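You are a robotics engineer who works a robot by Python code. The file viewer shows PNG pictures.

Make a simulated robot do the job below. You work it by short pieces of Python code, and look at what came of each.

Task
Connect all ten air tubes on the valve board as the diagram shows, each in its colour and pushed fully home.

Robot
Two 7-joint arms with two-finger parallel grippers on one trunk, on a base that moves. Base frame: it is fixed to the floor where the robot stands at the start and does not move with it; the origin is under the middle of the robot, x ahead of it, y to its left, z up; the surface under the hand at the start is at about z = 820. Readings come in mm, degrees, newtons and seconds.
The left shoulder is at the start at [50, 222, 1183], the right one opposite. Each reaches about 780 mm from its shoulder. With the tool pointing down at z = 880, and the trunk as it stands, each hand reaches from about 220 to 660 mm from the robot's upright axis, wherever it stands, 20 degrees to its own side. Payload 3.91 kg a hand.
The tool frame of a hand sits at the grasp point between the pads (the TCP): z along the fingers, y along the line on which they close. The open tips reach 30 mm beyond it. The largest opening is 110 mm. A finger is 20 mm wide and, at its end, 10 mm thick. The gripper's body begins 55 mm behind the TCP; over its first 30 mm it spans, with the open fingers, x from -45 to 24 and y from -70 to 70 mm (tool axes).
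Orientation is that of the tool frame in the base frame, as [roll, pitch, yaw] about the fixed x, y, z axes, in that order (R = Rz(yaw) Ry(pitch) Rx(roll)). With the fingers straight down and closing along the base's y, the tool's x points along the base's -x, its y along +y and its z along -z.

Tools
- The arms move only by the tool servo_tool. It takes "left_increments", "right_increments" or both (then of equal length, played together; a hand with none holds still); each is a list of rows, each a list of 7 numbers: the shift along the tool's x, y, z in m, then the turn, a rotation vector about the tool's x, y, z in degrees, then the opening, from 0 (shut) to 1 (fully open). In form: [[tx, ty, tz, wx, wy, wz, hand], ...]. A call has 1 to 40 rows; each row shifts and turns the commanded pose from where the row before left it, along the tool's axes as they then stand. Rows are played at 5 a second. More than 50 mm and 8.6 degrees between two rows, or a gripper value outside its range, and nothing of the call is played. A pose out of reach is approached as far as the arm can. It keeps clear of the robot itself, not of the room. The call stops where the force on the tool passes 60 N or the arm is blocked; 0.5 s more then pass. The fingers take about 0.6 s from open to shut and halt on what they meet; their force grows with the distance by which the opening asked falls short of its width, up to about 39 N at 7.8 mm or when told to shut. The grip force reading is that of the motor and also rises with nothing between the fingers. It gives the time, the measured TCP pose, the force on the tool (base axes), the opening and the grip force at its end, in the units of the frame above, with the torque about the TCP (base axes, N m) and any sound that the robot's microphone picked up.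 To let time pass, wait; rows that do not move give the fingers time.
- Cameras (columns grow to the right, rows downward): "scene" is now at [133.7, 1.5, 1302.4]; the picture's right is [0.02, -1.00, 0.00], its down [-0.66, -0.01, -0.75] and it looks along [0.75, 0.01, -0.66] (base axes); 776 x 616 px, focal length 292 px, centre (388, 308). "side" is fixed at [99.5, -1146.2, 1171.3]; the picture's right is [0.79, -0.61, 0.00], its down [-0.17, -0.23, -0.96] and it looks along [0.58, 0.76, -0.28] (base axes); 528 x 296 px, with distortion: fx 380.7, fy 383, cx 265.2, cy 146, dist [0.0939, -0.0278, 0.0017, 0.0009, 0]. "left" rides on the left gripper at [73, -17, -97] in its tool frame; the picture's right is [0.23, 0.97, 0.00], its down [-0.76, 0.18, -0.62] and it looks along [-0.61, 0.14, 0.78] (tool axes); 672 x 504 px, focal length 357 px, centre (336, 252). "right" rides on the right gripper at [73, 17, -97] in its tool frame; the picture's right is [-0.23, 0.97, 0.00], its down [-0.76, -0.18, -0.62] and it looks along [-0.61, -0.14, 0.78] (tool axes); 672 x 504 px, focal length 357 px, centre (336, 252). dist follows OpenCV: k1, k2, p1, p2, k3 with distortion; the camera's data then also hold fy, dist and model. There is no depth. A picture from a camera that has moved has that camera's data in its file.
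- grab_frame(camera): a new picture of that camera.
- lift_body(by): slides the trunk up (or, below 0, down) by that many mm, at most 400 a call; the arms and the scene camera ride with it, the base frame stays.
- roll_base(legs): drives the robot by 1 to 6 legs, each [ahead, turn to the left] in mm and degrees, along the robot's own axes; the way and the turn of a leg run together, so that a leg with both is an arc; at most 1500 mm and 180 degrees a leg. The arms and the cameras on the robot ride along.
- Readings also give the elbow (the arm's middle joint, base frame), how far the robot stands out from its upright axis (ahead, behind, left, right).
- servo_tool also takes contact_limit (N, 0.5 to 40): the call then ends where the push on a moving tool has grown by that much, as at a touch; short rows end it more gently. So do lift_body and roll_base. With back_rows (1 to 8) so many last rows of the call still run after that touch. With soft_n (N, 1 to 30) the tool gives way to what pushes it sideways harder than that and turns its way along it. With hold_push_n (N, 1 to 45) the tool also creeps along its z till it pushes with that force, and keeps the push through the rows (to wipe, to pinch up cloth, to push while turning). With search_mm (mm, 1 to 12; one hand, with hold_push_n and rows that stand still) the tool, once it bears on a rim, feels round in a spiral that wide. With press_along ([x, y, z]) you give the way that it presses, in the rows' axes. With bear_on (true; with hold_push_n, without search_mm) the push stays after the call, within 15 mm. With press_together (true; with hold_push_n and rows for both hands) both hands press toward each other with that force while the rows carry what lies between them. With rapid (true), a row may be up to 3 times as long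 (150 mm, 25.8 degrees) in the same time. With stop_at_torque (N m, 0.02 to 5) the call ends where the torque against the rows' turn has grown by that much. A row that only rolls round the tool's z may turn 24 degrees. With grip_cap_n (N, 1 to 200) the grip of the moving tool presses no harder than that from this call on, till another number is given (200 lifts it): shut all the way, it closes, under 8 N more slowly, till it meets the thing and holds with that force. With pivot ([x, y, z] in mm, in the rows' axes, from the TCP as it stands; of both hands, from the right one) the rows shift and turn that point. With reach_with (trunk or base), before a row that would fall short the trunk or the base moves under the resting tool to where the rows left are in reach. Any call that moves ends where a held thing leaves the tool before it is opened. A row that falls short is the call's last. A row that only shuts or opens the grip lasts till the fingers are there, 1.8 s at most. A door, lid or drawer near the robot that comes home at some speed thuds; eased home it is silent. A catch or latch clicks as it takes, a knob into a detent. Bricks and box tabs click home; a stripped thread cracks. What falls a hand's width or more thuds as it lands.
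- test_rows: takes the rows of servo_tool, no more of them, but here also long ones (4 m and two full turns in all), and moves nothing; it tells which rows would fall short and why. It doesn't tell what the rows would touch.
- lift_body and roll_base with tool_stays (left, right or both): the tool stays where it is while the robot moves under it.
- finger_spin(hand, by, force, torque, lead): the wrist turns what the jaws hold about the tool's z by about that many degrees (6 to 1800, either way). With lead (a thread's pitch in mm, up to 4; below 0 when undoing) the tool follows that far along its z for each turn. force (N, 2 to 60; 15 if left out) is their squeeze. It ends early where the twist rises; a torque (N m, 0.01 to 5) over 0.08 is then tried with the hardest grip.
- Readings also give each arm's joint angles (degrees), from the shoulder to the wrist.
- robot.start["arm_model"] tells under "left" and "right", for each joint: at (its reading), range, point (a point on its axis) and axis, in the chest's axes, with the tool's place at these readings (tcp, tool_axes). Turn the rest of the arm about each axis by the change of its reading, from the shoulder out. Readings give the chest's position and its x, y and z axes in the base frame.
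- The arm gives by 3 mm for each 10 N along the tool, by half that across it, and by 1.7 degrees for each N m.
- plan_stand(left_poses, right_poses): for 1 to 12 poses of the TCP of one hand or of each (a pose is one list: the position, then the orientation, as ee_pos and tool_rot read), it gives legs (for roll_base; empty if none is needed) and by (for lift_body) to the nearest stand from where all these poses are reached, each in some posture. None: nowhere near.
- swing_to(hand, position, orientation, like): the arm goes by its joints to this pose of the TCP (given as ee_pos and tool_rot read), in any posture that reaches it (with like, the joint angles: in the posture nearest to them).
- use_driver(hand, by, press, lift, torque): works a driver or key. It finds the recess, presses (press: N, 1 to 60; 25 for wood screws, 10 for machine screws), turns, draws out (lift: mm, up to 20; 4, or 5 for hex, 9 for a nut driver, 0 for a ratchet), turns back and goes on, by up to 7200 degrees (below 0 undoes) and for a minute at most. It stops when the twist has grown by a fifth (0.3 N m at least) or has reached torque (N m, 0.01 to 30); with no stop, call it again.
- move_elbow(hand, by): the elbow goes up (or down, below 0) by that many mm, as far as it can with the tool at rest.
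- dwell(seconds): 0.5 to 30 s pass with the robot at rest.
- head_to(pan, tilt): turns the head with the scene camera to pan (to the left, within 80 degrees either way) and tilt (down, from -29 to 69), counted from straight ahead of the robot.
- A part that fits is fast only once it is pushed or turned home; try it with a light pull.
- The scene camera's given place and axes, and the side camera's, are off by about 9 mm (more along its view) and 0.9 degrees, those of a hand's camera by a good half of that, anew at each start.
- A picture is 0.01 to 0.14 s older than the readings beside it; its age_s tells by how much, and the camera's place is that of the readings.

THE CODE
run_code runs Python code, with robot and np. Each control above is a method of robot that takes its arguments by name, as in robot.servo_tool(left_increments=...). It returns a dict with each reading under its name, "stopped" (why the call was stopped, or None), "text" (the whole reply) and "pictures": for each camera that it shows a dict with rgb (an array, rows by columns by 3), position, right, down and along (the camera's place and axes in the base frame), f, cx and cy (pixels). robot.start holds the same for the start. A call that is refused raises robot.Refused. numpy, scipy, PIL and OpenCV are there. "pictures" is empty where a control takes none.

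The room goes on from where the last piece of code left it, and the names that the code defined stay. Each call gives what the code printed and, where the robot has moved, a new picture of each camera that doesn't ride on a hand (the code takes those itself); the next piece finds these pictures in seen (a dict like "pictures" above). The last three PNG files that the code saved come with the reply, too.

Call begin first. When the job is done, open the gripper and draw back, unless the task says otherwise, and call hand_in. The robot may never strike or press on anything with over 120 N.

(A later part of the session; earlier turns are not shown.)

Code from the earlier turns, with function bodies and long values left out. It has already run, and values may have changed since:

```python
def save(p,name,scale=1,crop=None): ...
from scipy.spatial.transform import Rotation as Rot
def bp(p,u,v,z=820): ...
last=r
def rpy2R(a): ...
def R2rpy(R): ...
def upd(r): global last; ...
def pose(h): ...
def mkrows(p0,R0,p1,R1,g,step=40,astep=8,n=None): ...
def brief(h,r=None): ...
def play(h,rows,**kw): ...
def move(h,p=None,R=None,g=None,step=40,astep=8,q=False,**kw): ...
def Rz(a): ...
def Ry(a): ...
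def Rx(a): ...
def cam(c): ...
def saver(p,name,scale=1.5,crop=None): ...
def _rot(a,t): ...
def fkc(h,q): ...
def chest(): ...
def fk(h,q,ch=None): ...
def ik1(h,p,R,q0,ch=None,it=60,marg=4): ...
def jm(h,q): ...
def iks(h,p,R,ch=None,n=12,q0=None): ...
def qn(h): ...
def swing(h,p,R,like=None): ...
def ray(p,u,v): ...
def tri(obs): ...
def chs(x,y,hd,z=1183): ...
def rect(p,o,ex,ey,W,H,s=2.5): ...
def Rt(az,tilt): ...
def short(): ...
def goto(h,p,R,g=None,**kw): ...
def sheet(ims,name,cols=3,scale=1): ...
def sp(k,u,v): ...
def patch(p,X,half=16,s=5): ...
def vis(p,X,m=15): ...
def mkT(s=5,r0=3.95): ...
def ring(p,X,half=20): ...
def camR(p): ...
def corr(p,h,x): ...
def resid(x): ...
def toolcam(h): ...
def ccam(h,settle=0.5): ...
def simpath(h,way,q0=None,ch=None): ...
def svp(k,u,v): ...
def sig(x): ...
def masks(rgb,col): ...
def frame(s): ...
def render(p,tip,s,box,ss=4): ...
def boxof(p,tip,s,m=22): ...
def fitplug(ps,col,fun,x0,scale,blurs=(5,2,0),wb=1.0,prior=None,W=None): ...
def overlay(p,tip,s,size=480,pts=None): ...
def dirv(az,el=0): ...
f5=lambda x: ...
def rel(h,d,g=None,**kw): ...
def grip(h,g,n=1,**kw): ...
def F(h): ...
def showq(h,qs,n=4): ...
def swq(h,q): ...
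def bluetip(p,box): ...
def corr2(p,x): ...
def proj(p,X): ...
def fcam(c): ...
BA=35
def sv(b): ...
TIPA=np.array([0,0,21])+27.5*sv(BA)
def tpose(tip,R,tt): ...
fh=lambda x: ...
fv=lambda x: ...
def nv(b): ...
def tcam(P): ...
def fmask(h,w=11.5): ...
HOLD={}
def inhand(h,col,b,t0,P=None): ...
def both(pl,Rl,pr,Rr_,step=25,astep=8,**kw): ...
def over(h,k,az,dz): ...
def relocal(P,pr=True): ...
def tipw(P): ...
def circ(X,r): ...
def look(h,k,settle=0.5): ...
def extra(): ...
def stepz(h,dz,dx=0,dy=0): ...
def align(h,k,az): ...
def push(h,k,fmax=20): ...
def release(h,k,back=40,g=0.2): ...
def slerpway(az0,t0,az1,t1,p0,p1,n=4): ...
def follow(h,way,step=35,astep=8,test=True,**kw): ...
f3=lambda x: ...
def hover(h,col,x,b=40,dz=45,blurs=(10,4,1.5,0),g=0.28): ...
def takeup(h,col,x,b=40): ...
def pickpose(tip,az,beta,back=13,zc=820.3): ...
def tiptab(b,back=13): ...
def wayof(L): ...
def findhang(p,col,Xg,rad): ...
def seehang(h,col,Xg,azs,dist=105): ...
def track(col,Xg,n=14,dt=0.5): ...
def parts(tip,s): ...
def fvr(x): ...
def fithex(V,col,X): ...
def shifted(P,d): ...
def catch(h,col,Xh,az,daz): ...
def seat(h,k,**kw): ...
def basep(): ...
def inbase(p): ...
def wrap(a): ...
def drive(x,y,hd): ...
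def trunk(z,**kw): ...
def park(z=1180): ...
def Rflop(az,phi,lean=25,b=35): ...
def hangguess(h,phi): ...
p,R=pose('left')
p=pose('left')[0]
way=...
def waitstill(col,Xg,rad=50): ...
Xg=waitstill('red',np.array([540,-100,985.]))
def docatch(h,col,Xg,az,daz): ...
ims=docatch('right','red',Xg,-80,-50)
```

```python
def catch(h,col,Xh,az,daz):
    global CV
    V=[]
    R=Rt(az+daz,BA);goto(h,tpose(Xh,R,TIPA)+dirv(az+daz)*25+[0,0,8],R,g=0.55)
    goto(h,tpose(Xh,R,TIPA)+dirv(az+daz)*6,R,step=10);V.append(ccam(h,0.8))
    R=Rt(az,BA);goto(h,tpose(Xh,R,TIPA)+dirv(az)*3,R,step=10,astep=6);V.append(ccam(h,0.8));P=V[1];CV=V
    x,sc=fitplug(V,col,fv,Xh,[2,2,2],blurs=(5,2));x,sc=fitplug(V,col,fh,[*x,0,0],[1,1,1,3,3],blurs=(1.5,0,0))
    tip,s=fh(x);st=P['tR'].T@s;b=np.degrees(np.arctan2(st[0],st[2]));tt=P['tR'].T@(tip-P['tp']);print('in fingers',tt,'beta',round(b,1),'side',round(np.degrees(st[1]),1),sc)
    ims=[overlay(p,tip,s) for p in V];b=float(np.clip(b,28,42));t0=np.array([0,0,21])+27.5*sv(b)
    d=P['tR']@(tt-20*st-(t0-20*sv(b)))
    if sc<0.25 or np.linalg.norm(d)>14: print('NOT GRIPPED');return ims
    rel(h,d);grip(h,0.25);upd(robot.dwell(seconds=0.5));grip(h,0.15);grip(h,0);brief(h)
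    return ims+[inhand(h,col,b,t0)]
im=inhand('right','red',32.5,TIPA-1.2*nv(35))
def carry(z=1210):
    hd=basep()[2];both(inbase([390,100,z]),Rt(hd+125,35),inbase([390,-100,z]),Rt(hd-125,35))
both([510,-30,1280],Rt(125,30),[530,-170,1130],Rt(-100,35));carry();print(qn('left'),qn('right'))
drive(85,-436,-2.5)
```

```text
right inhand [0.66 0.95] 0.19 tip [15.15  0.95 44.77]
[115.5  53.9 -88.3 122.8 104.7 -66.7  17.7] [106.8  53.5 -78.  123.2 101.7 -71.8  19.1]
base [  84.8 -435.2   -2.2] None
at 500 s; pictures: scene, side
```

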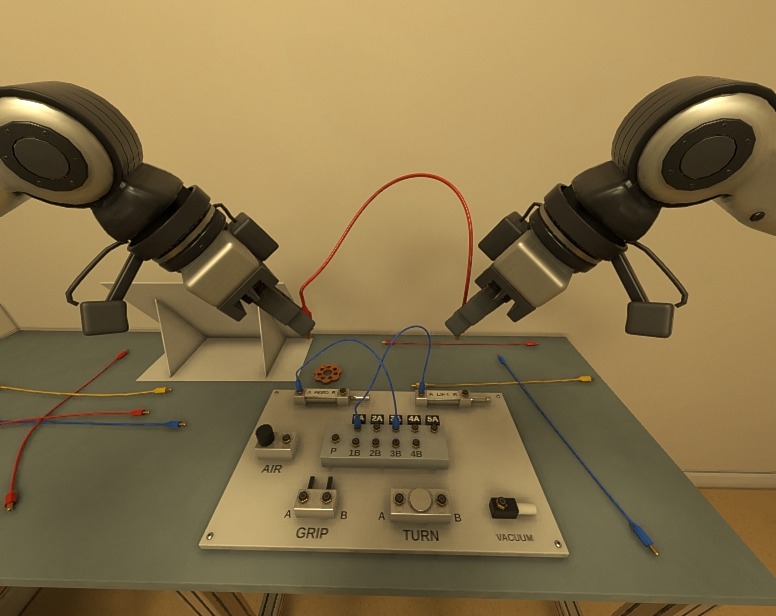

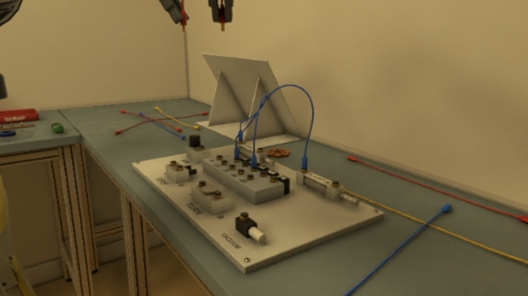

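```python
trunk(1150);upd(robot.head_to(pan=0,tilt=38))
pl,Rl=over('left','FB',150,30);a=dirv(150)
pr,Rr_=over('right','3B',-125,150)
print(simpath('left',[(pl+a*100+[0,0,150],Rl),(pl+a*100,Rl),(pl,Rl),(pl-[0,0,55],Rl)]))
both(pl+a*100+[0,0,150],Rl,pr+[0,-60,50],Rr_)
both(pl+a*100+[0,0,10],Rl,pr+[10,-60,0],Rr_,step=15)
s1=cam('scene');l1=ccam('left',0)
goto('left',pl,Rl,step=6,contact_limit=4);brief('left')
l2=ccam('left');save(s1,'a.png',2,(150,130,650,500));sheet([l1,l2],'b.png',2)
```

```text
(array([ 78.45,  33.42, -92.13,  85.12,  62.66, -49.81,  32.84]), np.float64(23.6), np.float64(0.0))
left t 511.0 pos [676.7, -353.1, 947.9] rot [-179.9, 35.3, 150.4] F [0.6, 0.2, 0.1] w 12.4 gf 38.4
at 512 s; pictures: scene, side, a.png, b.png
```

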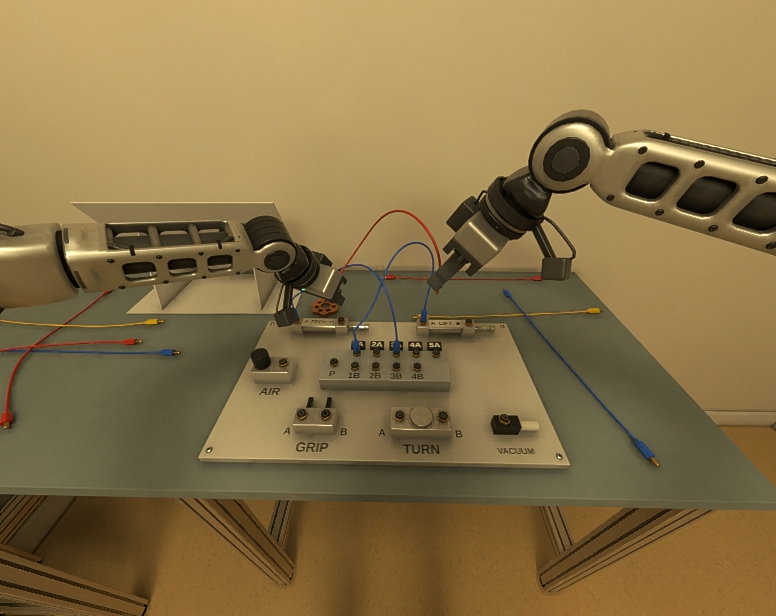

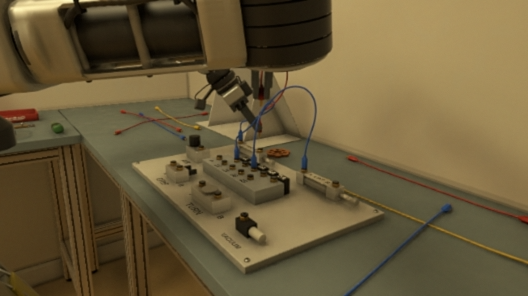

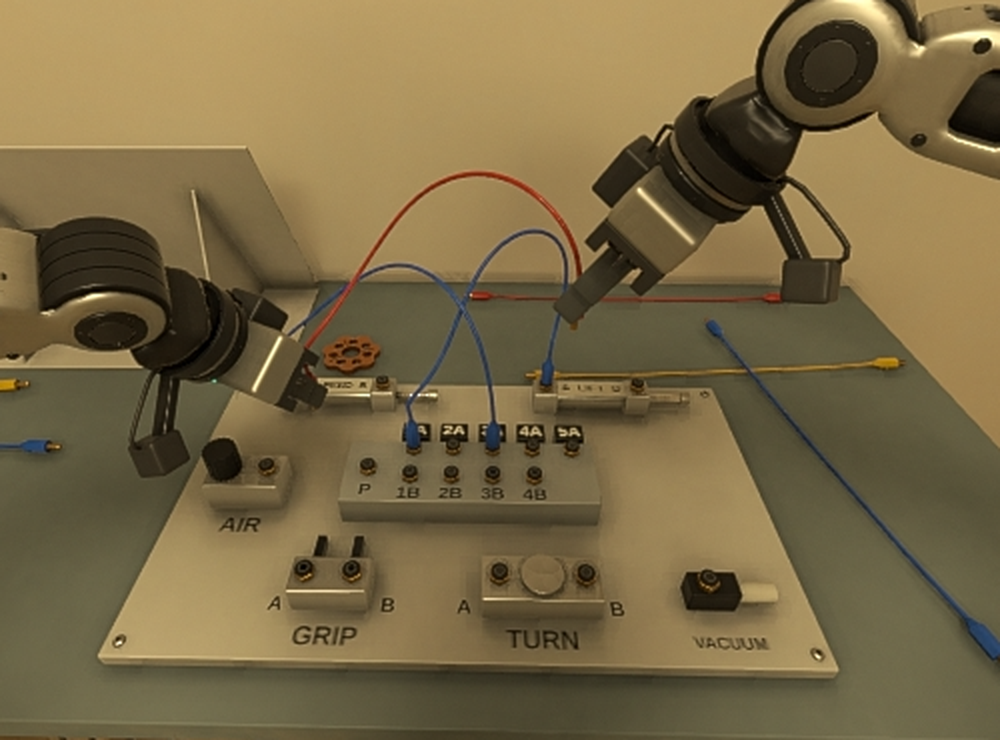

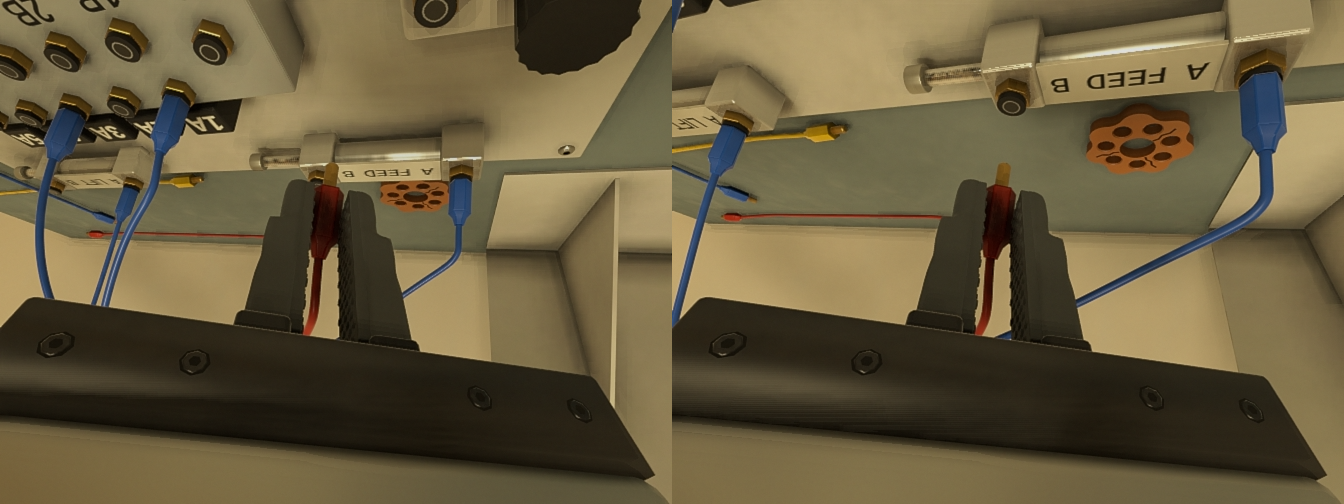

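```python
im=align('left','FB',150)
ok,ims=seat('left','FB',back=25);sheet([im]+ims,'a.png',3)
if ok:
    rel('left',dirv(150)*85+[0,0,25],step=8,contact_limit=4);brief('left')
    rel('left',dirv(150)*40+[0,0,100]);goto('left',[450,-200,1080],Rt(135,25))
```

```text
reloc ['FB'] [-0.14  0.87 -0.71]
left FB tip-port [ 0.6   0.11 13.48] axis [ 0.    0.01 -1.  ] F [ 0.8  0.  -1.1]
reloc ['FB'] [0.53 1.91 0.04]
left FB tip-port [0.61 0.21 3.76] axis [ 0.  0. -1.] F [ 0.  -0.2 -1.3]
1/1.6:-1(0) | -1/-0.7:1(1) | -3/-1.6:2(2) | -5/-1.5:4(2) | -7/-4.2:4(5) | -9/-7.2:3(3) | -11/-7.5:5(4) | -13/-8.0:6(3) | -15/-9.1:8(3) | -17/-10.5:11(2) | -19/-10.8:12(1) | -21/-13.7:10(3) heard: snap | -23/-13.7:12(2) | -25/-13.8:16(1) | -27/-13.8:19(2) | -29/-13.9:21(3)
reloc [] [0. 0. 0.]
left FB tip-port [  1.41  -1.04 -13.42] axis [ 0.03 -0.01 -1.  ] F [-1.   2.6 20.9]
pull [7.2, 7.0, 3.2, 2.6, 1.7, -0.4, -2.0, -3.3] rose 0.5 []
left t 535.5 pos [663.3, -346.4, 925.3] rot [179.9, 35.0, 149.7] F [-0.5, -0.3, 0.3] w 22.2 gf 0.0 
reloc [] [0. 0. 0.]
left t 540.0 pos [588.8, -304.1, 950.5] rot [179.9, 35.0, 149.6] F [-0.7, -0.5, 0.7] w 22.2 gf 0.1
at 542 s; pictures: scene, side, a.png
```

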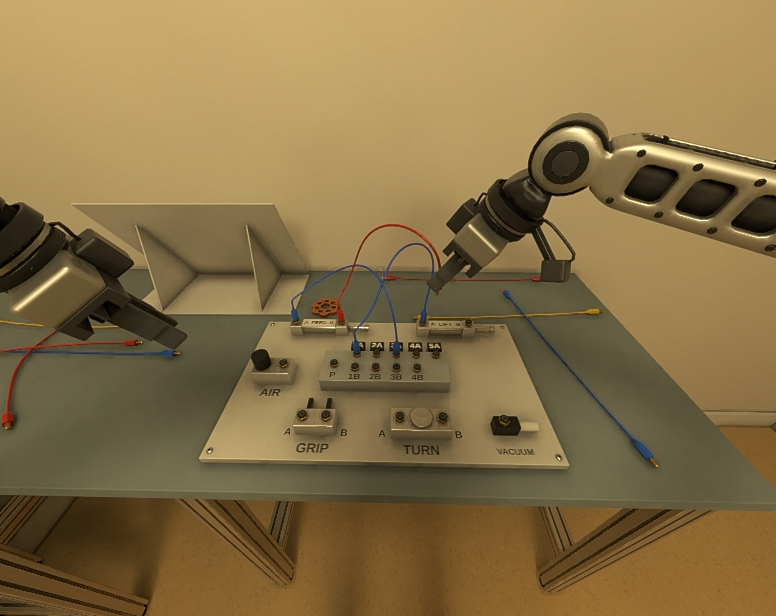

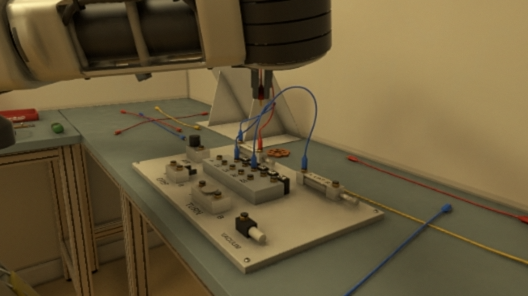

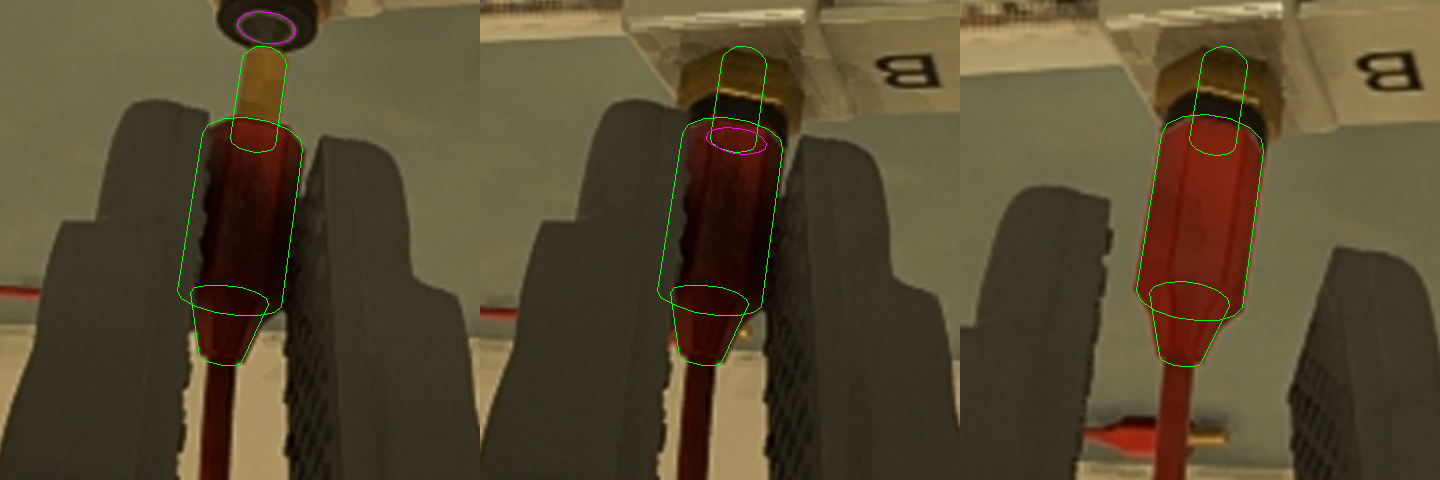

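```python
def approach(h,k,az,off=35,hi=110,lo=28):
    p,R=over(h,k,az,lo);a=dirv(az)
    print(simpath(h,[(p+a*off+[0,0,hi-lo],R),(p+a*off,R),(p,R),(p-[0,0,lo+28],R)]))
    goto(h,p+a*off+[0,0,hi-lo],R,step=20);goto(h,p+a*off*0.7,R,step=10,contact_limit=5);goto(h,p,R,step=8)
    print('F',F(h),last['stopped'])
def leave(h,az,d=60,up=110):
    rel(h,dirv(az)*d*0.5+[0,0,15],step=8,contact_limit=4);
    if last['stopped']:print('STOP',last['stopped']);return False
    rel(h,dirv(az)*d*0.5+[0,0,up],step=12,contact_limit=4);brief(h);return not last['stopped']
approach('right','3B',-160)
im=align('right','3B',-160);save(HOLD['right']['P'],'b.png',1.5)
ok,ims=seat('right','3B',back=30);sheet([im]+ims,'a.png',3)
if ok and leave('right',-160): goto('right',[450,-690,1100],Rt(-135,20))
```

```text
(array([ 80.27,  28.59, -98.68, 110.26,  46.4 , -66.85,  70.07]), np.float64(22.0), np.float64(0.0))
F [ 0.   0.1 -0.4] None
reloc ['P', '2A', '4A', '5A', '1B', '2B', '3B', '4B'] [-0.99 -1.18 -0.07]
right 3B tip-port [-1.32  0.51 15.79] axis [-0.01  0.   -1.  ] F [ 0.2 -0.3 -0.9]
reloc ['P', '2A', '4A', '5A', '1B', '2B', '4B'] [-1.01 -0.71  0.59]
right 3B tip-port [-0.3   0.17  4.32] axis [-0.01  0.   -1.  ] F [-0.1 -0.3  0.3]
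1/2.2:0(1) | -1/0.2:0(1) | -3/-2.3:2(2) | -5/-2.3:3(1) | -7/-5.1:3(2) | -9/-6.0:5(2) | -11/-7.2:7(3) | -13/-8.2:9(3) | -15/-8.4:12(4) | -17/-11.6:10(4) heard: snap | -19/-11.8:11(4) | -21/-11.8:14(5) | -23/-11.9:18(6) | -25/-11.9:22(6)
reloc ['P', '4A', '5A', '1B', '2B', '4B'] [ 0.12 -0.41  0.43]
right 3B tip-port [ -0.13   0.08 -12.96] axis [ 0.  0. -1.] F [-5.1 -2.8 21.9]
pull [5.2, 2.0, 2.0, -2.1, -5.9] rose 0.2 []
right t 569.0 pos [532.2, -488.6, 931.4] rot [179.9, 31.9, -159.9] F [-1.1, -0.4, -0.7] w 22.0 gf 0.1 
reloc ['P', '4A', '5A', '1B', '2B', '4B'] [-0.69 -1.29 -0.23]
right t 576.3 pos [476.0, -507.6, 1058.0] rot [179.7, 32.0, -159.9] F [-0.2, 0.3, -0.7] w 22.0 gf 0.1
at 578 s; pictures: scene, side, b.png, a.png
```

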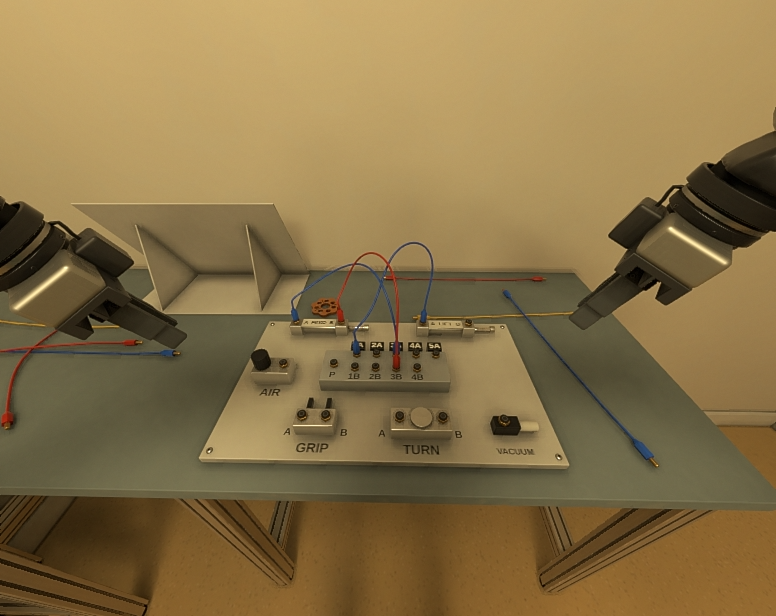

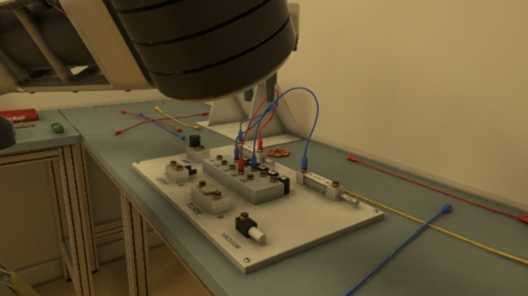

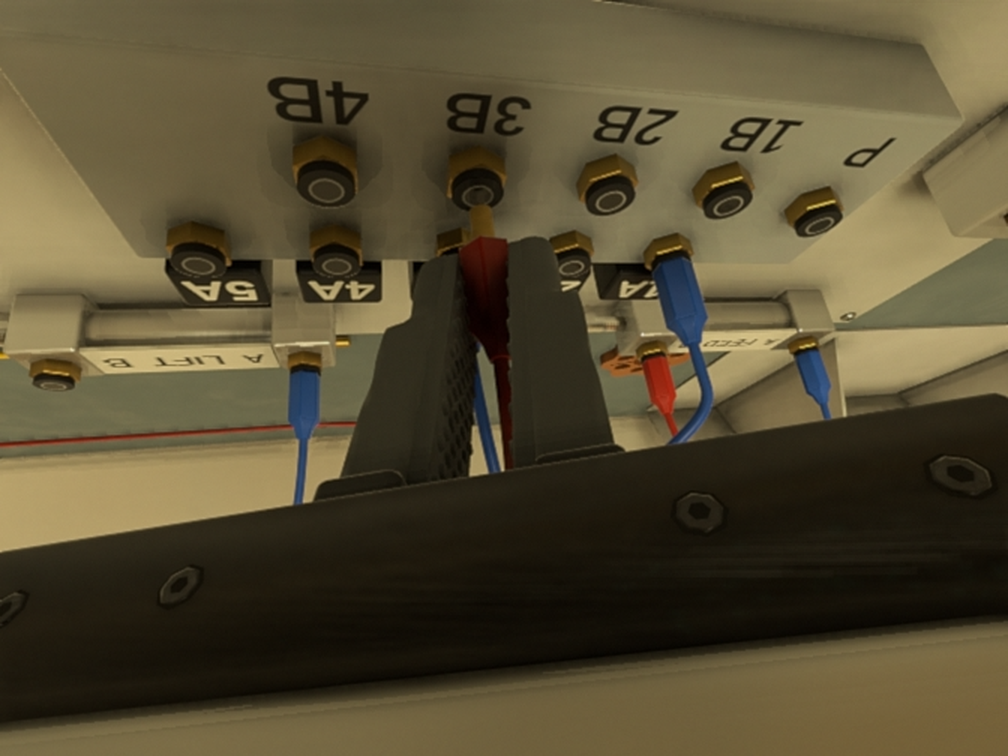

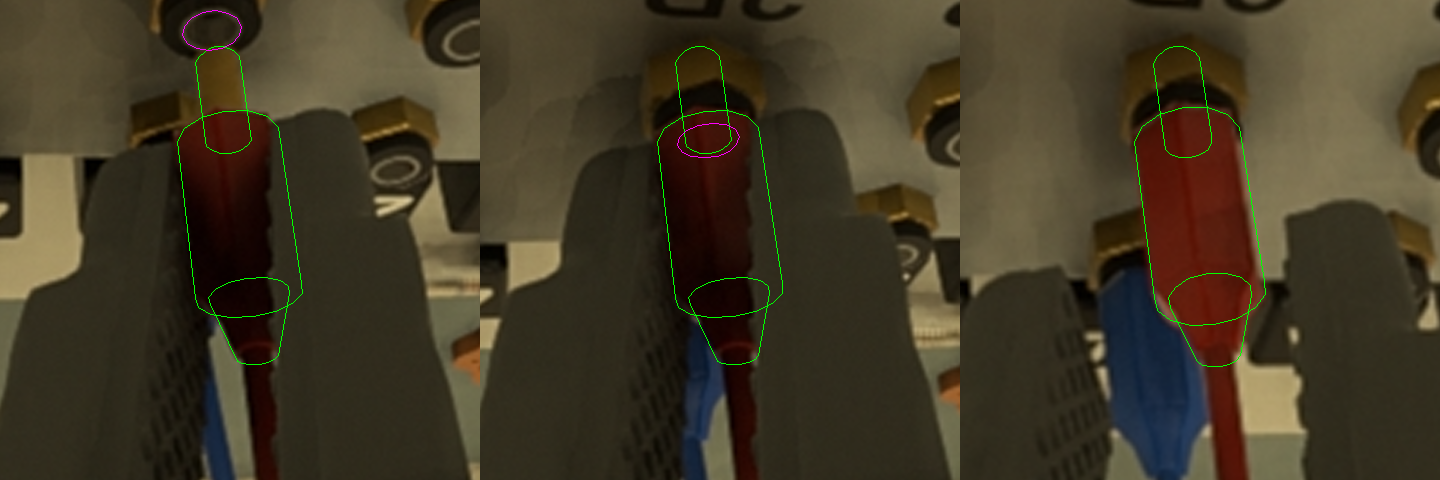

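```python
def toleft(y=-70,hd=-10):
    park(1150);trunk(1210);drive(100,y,hd);upd(robot.head_to(pan=15,tilt=45))
def pick(h,col,x,tz=1110,az0=None):
    x=np.array(x,float);p,R=pickpose([x[0],x[1],0],x[2],35)
    trunk(tz);p0,R0=pose(h);a0=np.degrees(np.arctan2(R0[1,0],R0[0,0]))
    if h=='left': a0=a0%360;a1=x[2]%360
    else: a0=a0%360-360;a1=x[2]%360-360
    way=slerpway(a0,15,a1,-55,p0,p+[0,0,110],4);s=simpath(h,way+[(p,R)]);print(s)
    if s[2]>0.01 or not follow(h,way): return None
    x,P=hover(h,col,x,35);im0=overlay(P,*f3(x));return x,[im0,P['rgb'][12:492,96:576]]
toleft()
x,ims=pick('left','red',[686,79,-85]);sheet(ims,'a.png',2)
```

```text
base [ 98.2 -69.6 -10.4] None
(array([ 58.94,  54.29, -68.41,  61.6 , 133.27, -66.18,  91.77]), np.float64(10.9), np.float64(0.0))
plug [685.32  79.4  -89.18] 0.49
at 600 s; pictures: scene, side, a.png
```

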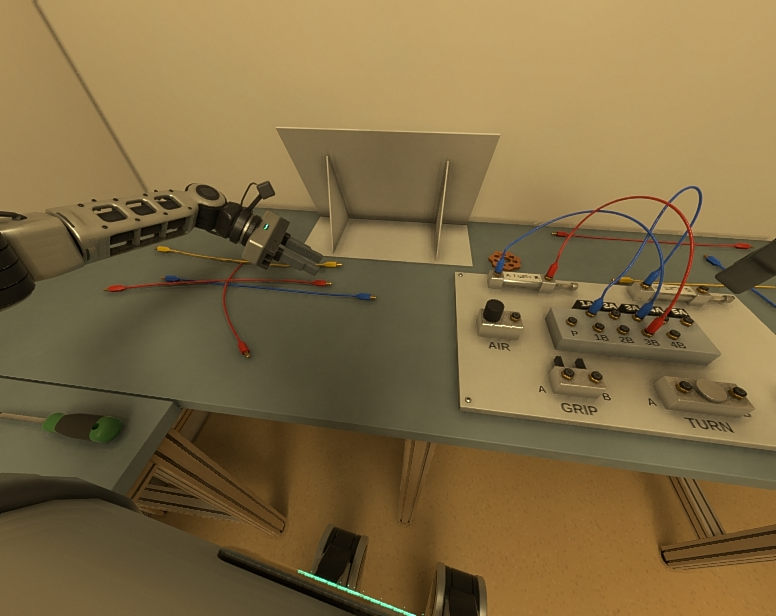

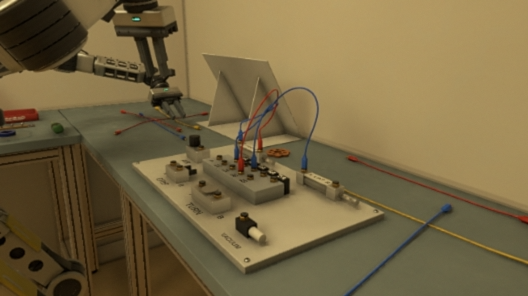

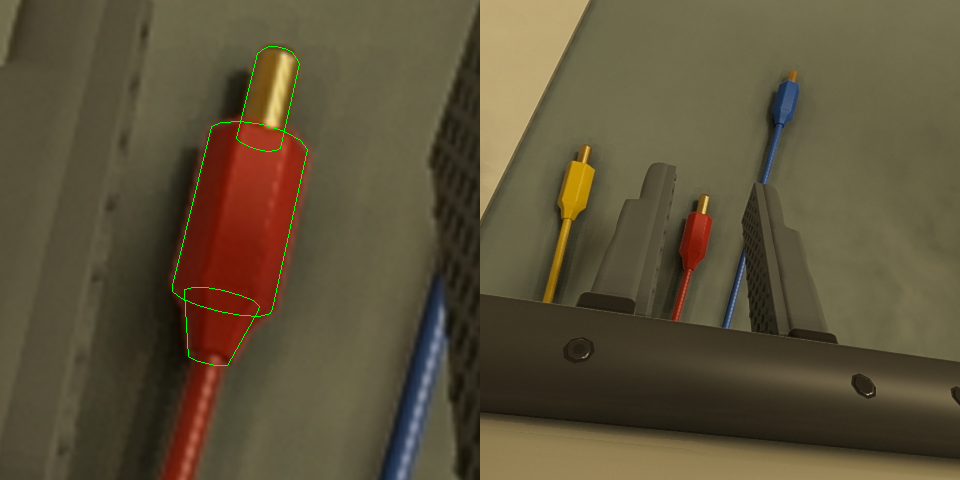

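```python
def takeup(h,col,x,b=35,g=0.23):
    x,P=hover(h,col,x,b,dz=16,blurs=(3,0),g=g)
    p,R=pickpose([x[0],x[1],0],x[2],b)
    rel(h,p+[0,0,4]-P['tp'])
    r=rel(h,[0,0,-9],step=1,contact_limit=3);cz=pose(h)[0]+pose(h)[1]@[-10,0,30];print('touch',bool(r['stopped']),cz)
    if cz[2]>822: print('TOUCHED HIGH');return None
    rel(h,[0,0,0.5]);grip(h,0);brief(h)
    rel(h,[0,0,25],step=10)
    return inhand(h,col,b,tiptab(b))
def hangguess(h):
    p,R=pose(h);u=-R[:,0].copy();u[2]=0;u/=np.linalg.norm(u);return p+R@HOLD[h]['tip']+u*72+[0,0,-355]
def lefthang(col,up=([-20,70,150],[560,200,1220])):
    p,R=pose('left')
    if not follow('left',[(p+up[0],R),(np.array(up[1]),R)],step=18):return
    trunk(1225);p=pose('left')[0];a0=np.degrees(np.arctan2(R[1,0],R[0,0]))%360
    way=wayof([(p,a0,-55),([540,130,1310],255,-10),([510,70,1320],210,10),([500,20,1350],160,15),([500,-20,1370],118,10)])
    print(simpath('left',way))
    if not follow('left',way,step=30,astep=6):return
    upd(robot.head_to(pan=0,tilt=30));upd(robot.dwell(seconds=8));return True
im=takeup('left','red',x);save(im,'a.png')
print(lefthang('red'));print(hangguess('left'),proj(fcam('scene'),hangguess('left')))
```

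```text
plug [687.06  78.56 -89.09] 0.5
touch True [684.37 105.02 819.63]
left t 605.3 pos [684.1, 123.9, 845.0] rot [-179.8, -55.1, -89.5] F [0.2, -0.8, -0.3] w 12.4 gf 38.8 
left inhand [ 0.05 -0.39] 0.14 tip [ 9.45 -0.39 48.19]
(array([ 133.68,   31.38,  -85.18,   82.78,  125.49, -109.5 ,   10.79]), np.float64(1.0), np.float64(0.0))
True
[530.86 -82.56 967.31] [339.99 429.42]
at 630 s; pictures: scene, side, a.png
```

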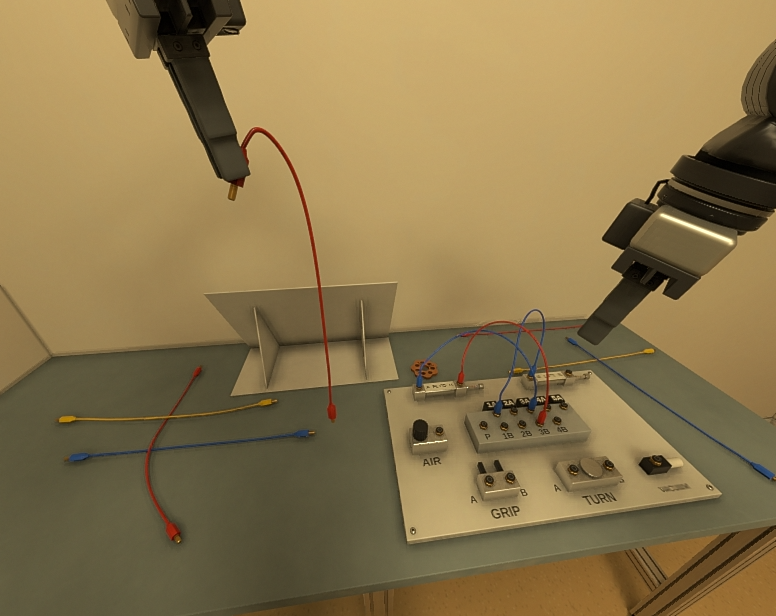

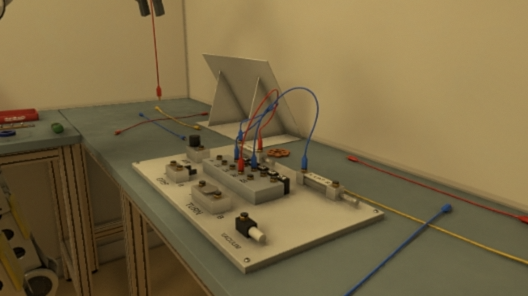

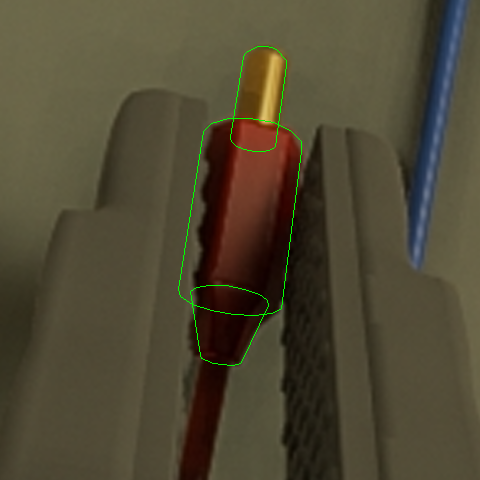

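```python
Xg=waitstill('red',hangguess('left')+[0,0,15])
ims=docatch('right','red',Xg,-105,-45)
if last['right_grip_force']>30 and last['right_gripper_width']>9:
    both([510,0,1280],Rt(118,30),[500,-150,1130],Rt(-115,35));carry();ims.append(inhand('left','red',35,tiptab(35)))
sheet(ims,'a.png',3)
```

```text
still after 2 [543.04 -71.82 975.5 ] [1.5, 1.5] px 331 411 158 91
rough [546.33 -73.88 976.01] [0.0, 0.0] guess [543.04 -71.82 975.5 ]
hang [546.5  -73.71 971.67] 0.44
corner az -121.30608291921337 -> -121.30608291921337 0.45
in fingers [13.15  0.68 47.21] beta 35.0 side 0.1 0.45
right t 648.8 pos [540.3, -82.1, 1013.1] rot [-180.0, 34.8, -120.1] F [0.0, -0.2, 0.1] w 11.3 gf 39.1 
right inhand [-0.1   0.71] 0.2 tip [15.73  0.71 43.43]
left inhand [-0.05 -0.96] 0.19 tip [ 9.39 -0.96 48.1 ]
at 652 s; pictures: scene, side, a.png
```

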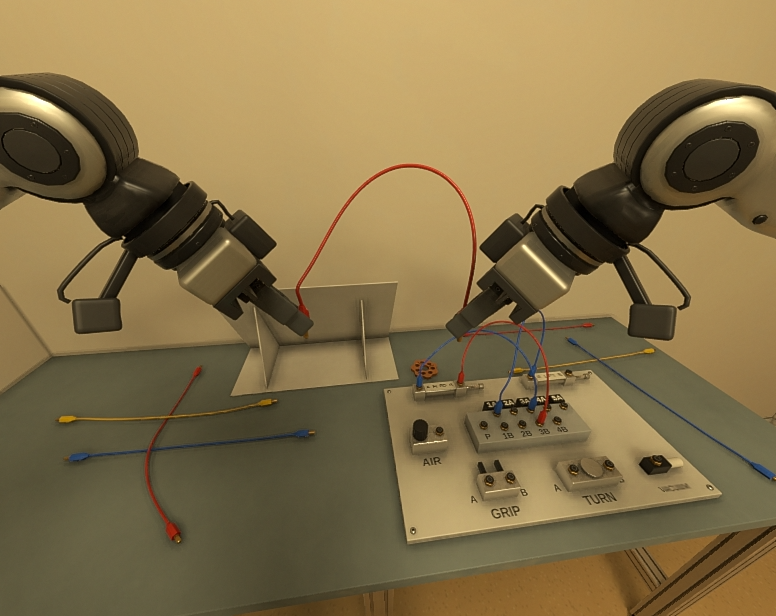

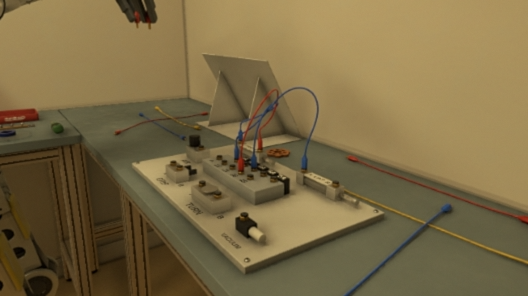

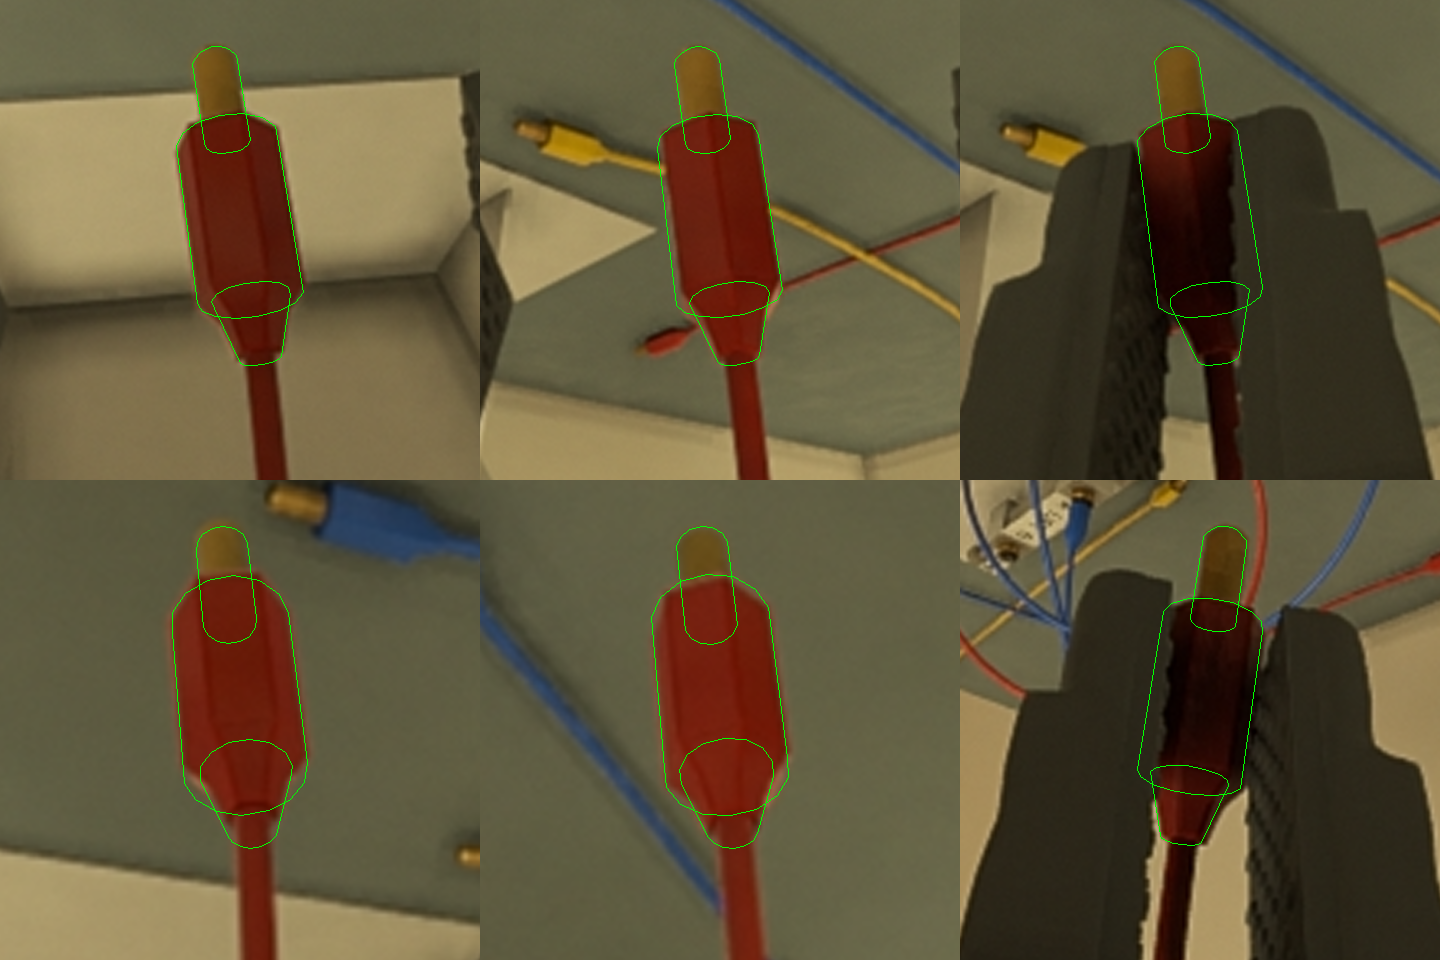

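```python
drive(75,-436,-2.5);trunk(1160);upd(robot.head_to(pan=0,tilt=38))
pl,Rl=over('left','1B',160,120);pr,Rr_=over('right','LB',-120,140)
both(pl+dirv(160)*35,Rl,pr+[-100,20,0],Rr_)
approach('left','1B',160)
im=align('left','1B',160);save(HOLD['left']['P'],'b.png',1.5)
ok,ims=seat('left','1B',back=30);sheet([im]+ims,'a.png',3)
if ok and leave('left',160): goto('left',[450,-200,1080],Rt(135,25))
```

```text
base [  77.4 -437.5   -1.9] None
(array([  81.29,   33.  , -103.11,  113.81,   40.77,  -65.13,   76.99]), np.float64(17.5), np.float64(0.0))
F [-0.2 -0.1  0.6] None
reloc ['AIR', 'P', '2A', '5A', '1B', '2B', '4B'] [-0.66  1.51  0.54]
left 1B tip-port [-1.43  0.8  12.57] axis [-0.  0. -1.] F [-0.5  1.  -0.1]
reloc ['P', '2A', '4A', '1B', '2B', '4B'] [-0.98 -0.02 -1.24]
left 1B tip-port [-0.37 -0.07  4.76] axis [-0.  0. -1.] F [ 0.4 -0.4  0.5]
2/2.8:-0(2) | -0/-0.4:0(0) | -2/-0.6:1(1) | -4/-2.6:2(4) | -6/-4.5:4(3) | -8/-7.6:4(2) | -10/-7.1:6(2) | -12/-7.4:8(1) | -14/-7.7:10(1) | -16/-8.9:11(1) | -18/-14.9:9(2) heard: snap | -20/-15.2:12(2) | -22/-15.3:16(2) | -24/-15.3:19(2) | -26/-15.4:23(2)
reloc ['P', '2B'] [-0.22  0.96 -0.33]
left 1B tip-port [  1.39  -0.65 -13.57] axis [ 0.02 -0.01 -1.  ] F [ 0.1  2.3 23.1]
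pull [4.3, 2.8, -0.7, -2.8] rose 0.5 []
left t 692.7 pos [525.7, -388.8, 930.5] rot [-179.6, 34.8, 160.1] F [-0.4, -0.4, 0.3] w 22.0 gf 0.0 
reloc ['AIR', 'P', '4A', '2B', '4B'] [ 0.44 -0.33 -0.11]
left t 700.1 pos [468.6, -369.0, 1054.6] rot [-179.6, 34.7, 160.1] F [0.6, 0.3, -0.6] w 22.0 gf 0.1
at 701 s; pictures: scene, side, b.png, a.png
```

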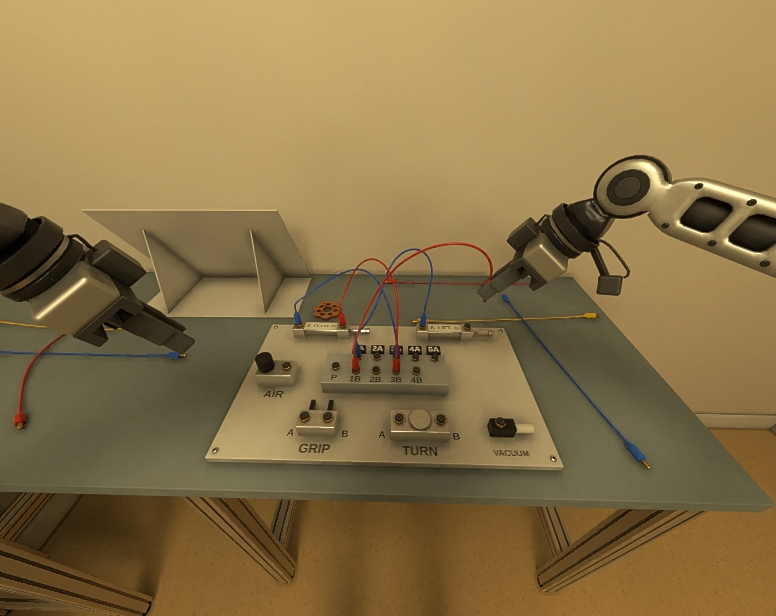

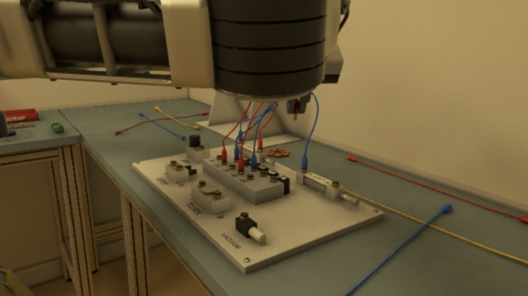

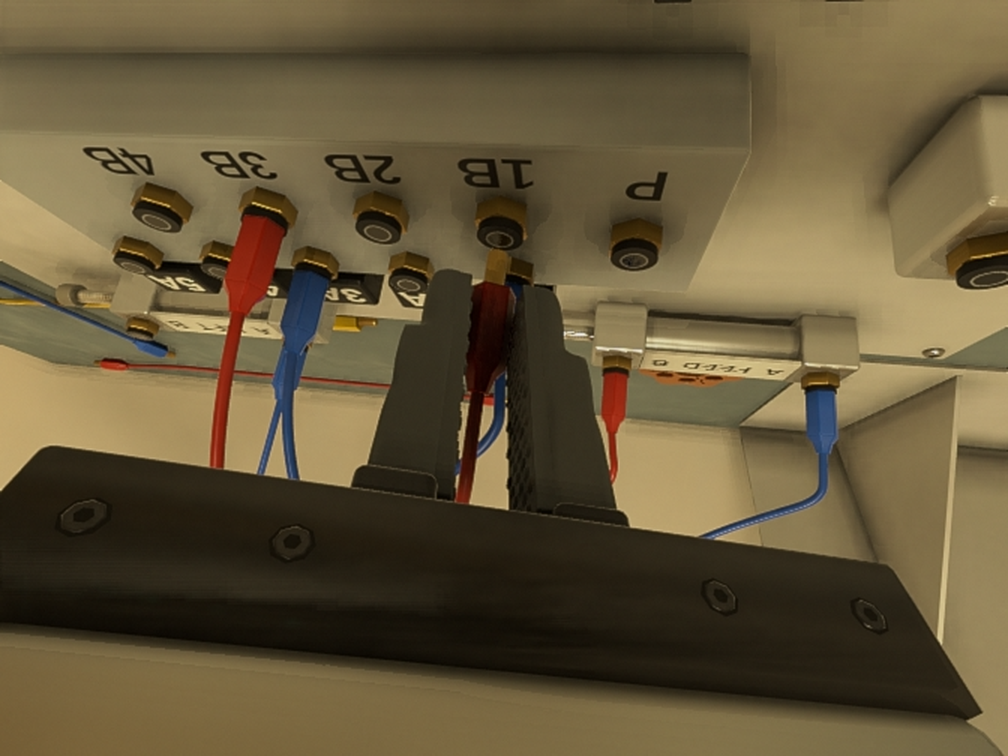

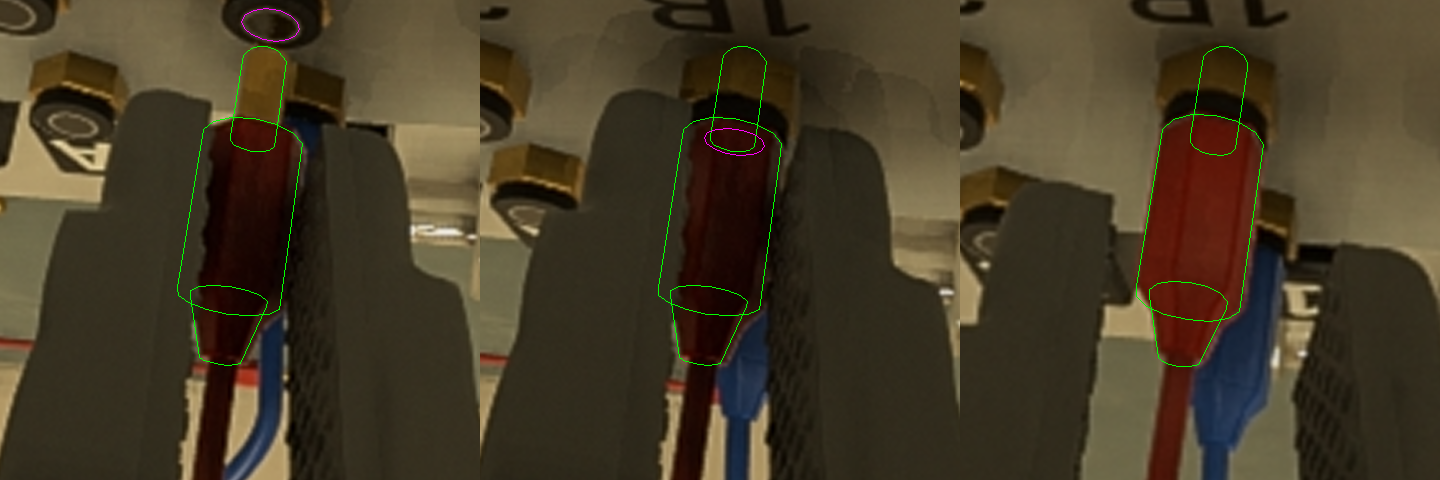

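```python
def tiptab(b,back=13): return np.array([-10,0,30])+6.6*nv(b)+(13+back)*sv(b)
approach('right','LB',-125,off=10,hi=90)
im=align('right','LB',-125);save(HOLD['right']['P'],'b.png',1.5)
ok,ims=seat('right','LB',back=35);sheet([im]+ims,'a.png',3)
if ok and leave('right',-125): goto('right',[450,-720,1100],Rt(-135,20))
```

```text
(array([ 67.99,  38.75, -75.63,  65.47,  95.99, -54.29, -39.57]), np.float64(50.1), np.float64(0.0))
F [ 0.1 -0.3 -0.6] None
reloc ['4A', '5A', 'LB'] [-0.63 -1.53  0.07]
right LB tip-port [-1.39 -0.44 16.73] axis [ 0.    0.01 -1.  ] F [ 0.6  0.4 -0.1]
reloc ['4A', '5A', 'LB'] [-0.01 -1.6  -0.86]
right LB tip-port [ 0.17 -0.54  4.08] axis [ 0.01  0.01 -1.  ] F [0.5 0.8 0.1]
1/1.4:1(0) | -1/-1.5:2(1) | -3/-3.4:3(1) | -5/-3.1:4(3) | -7/-6.2:4(3) | -9/-5.6:5(4) | -11/-6.1:7(2) | -13/-7.5:10(3) | -15/-8.5:11(6) | -17/-11.5:8(4) heard: snap | -19/-11.8:11(4) | -21/-11.8:15(6) | -23/-11.8:18(8) | -25/-11.8:21(6)
reloc [] [0. 0. 0.]
right LB tip-port [  0.39   0.23 -11.1 ] axis [ 0.02  0.02 -1.  ] F [-5.6 -2.4 21.1]
pull [7.3, 5.6, 3.1, 2.2, -0.4, -2.5] rose 0.2 []
right t 727.5 pos [662.0, -669.3, 930.0] rot [-179.9, 35.4, -124.6] F [0.2, -0.3, -0.6] w 22.1 gf 0.0 
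reloc ['4A', '5A'] [-1.01 -0.11 -0.25]
right t 734.7 pos [628.2, -719.3, 1054.5] rot [-179.9, 35.4, -124.6] F [0.5, 0.2, 0.2] w 22.1 gf 0.0
at 737 s; pictures: scene, side, b.png, a.png
```

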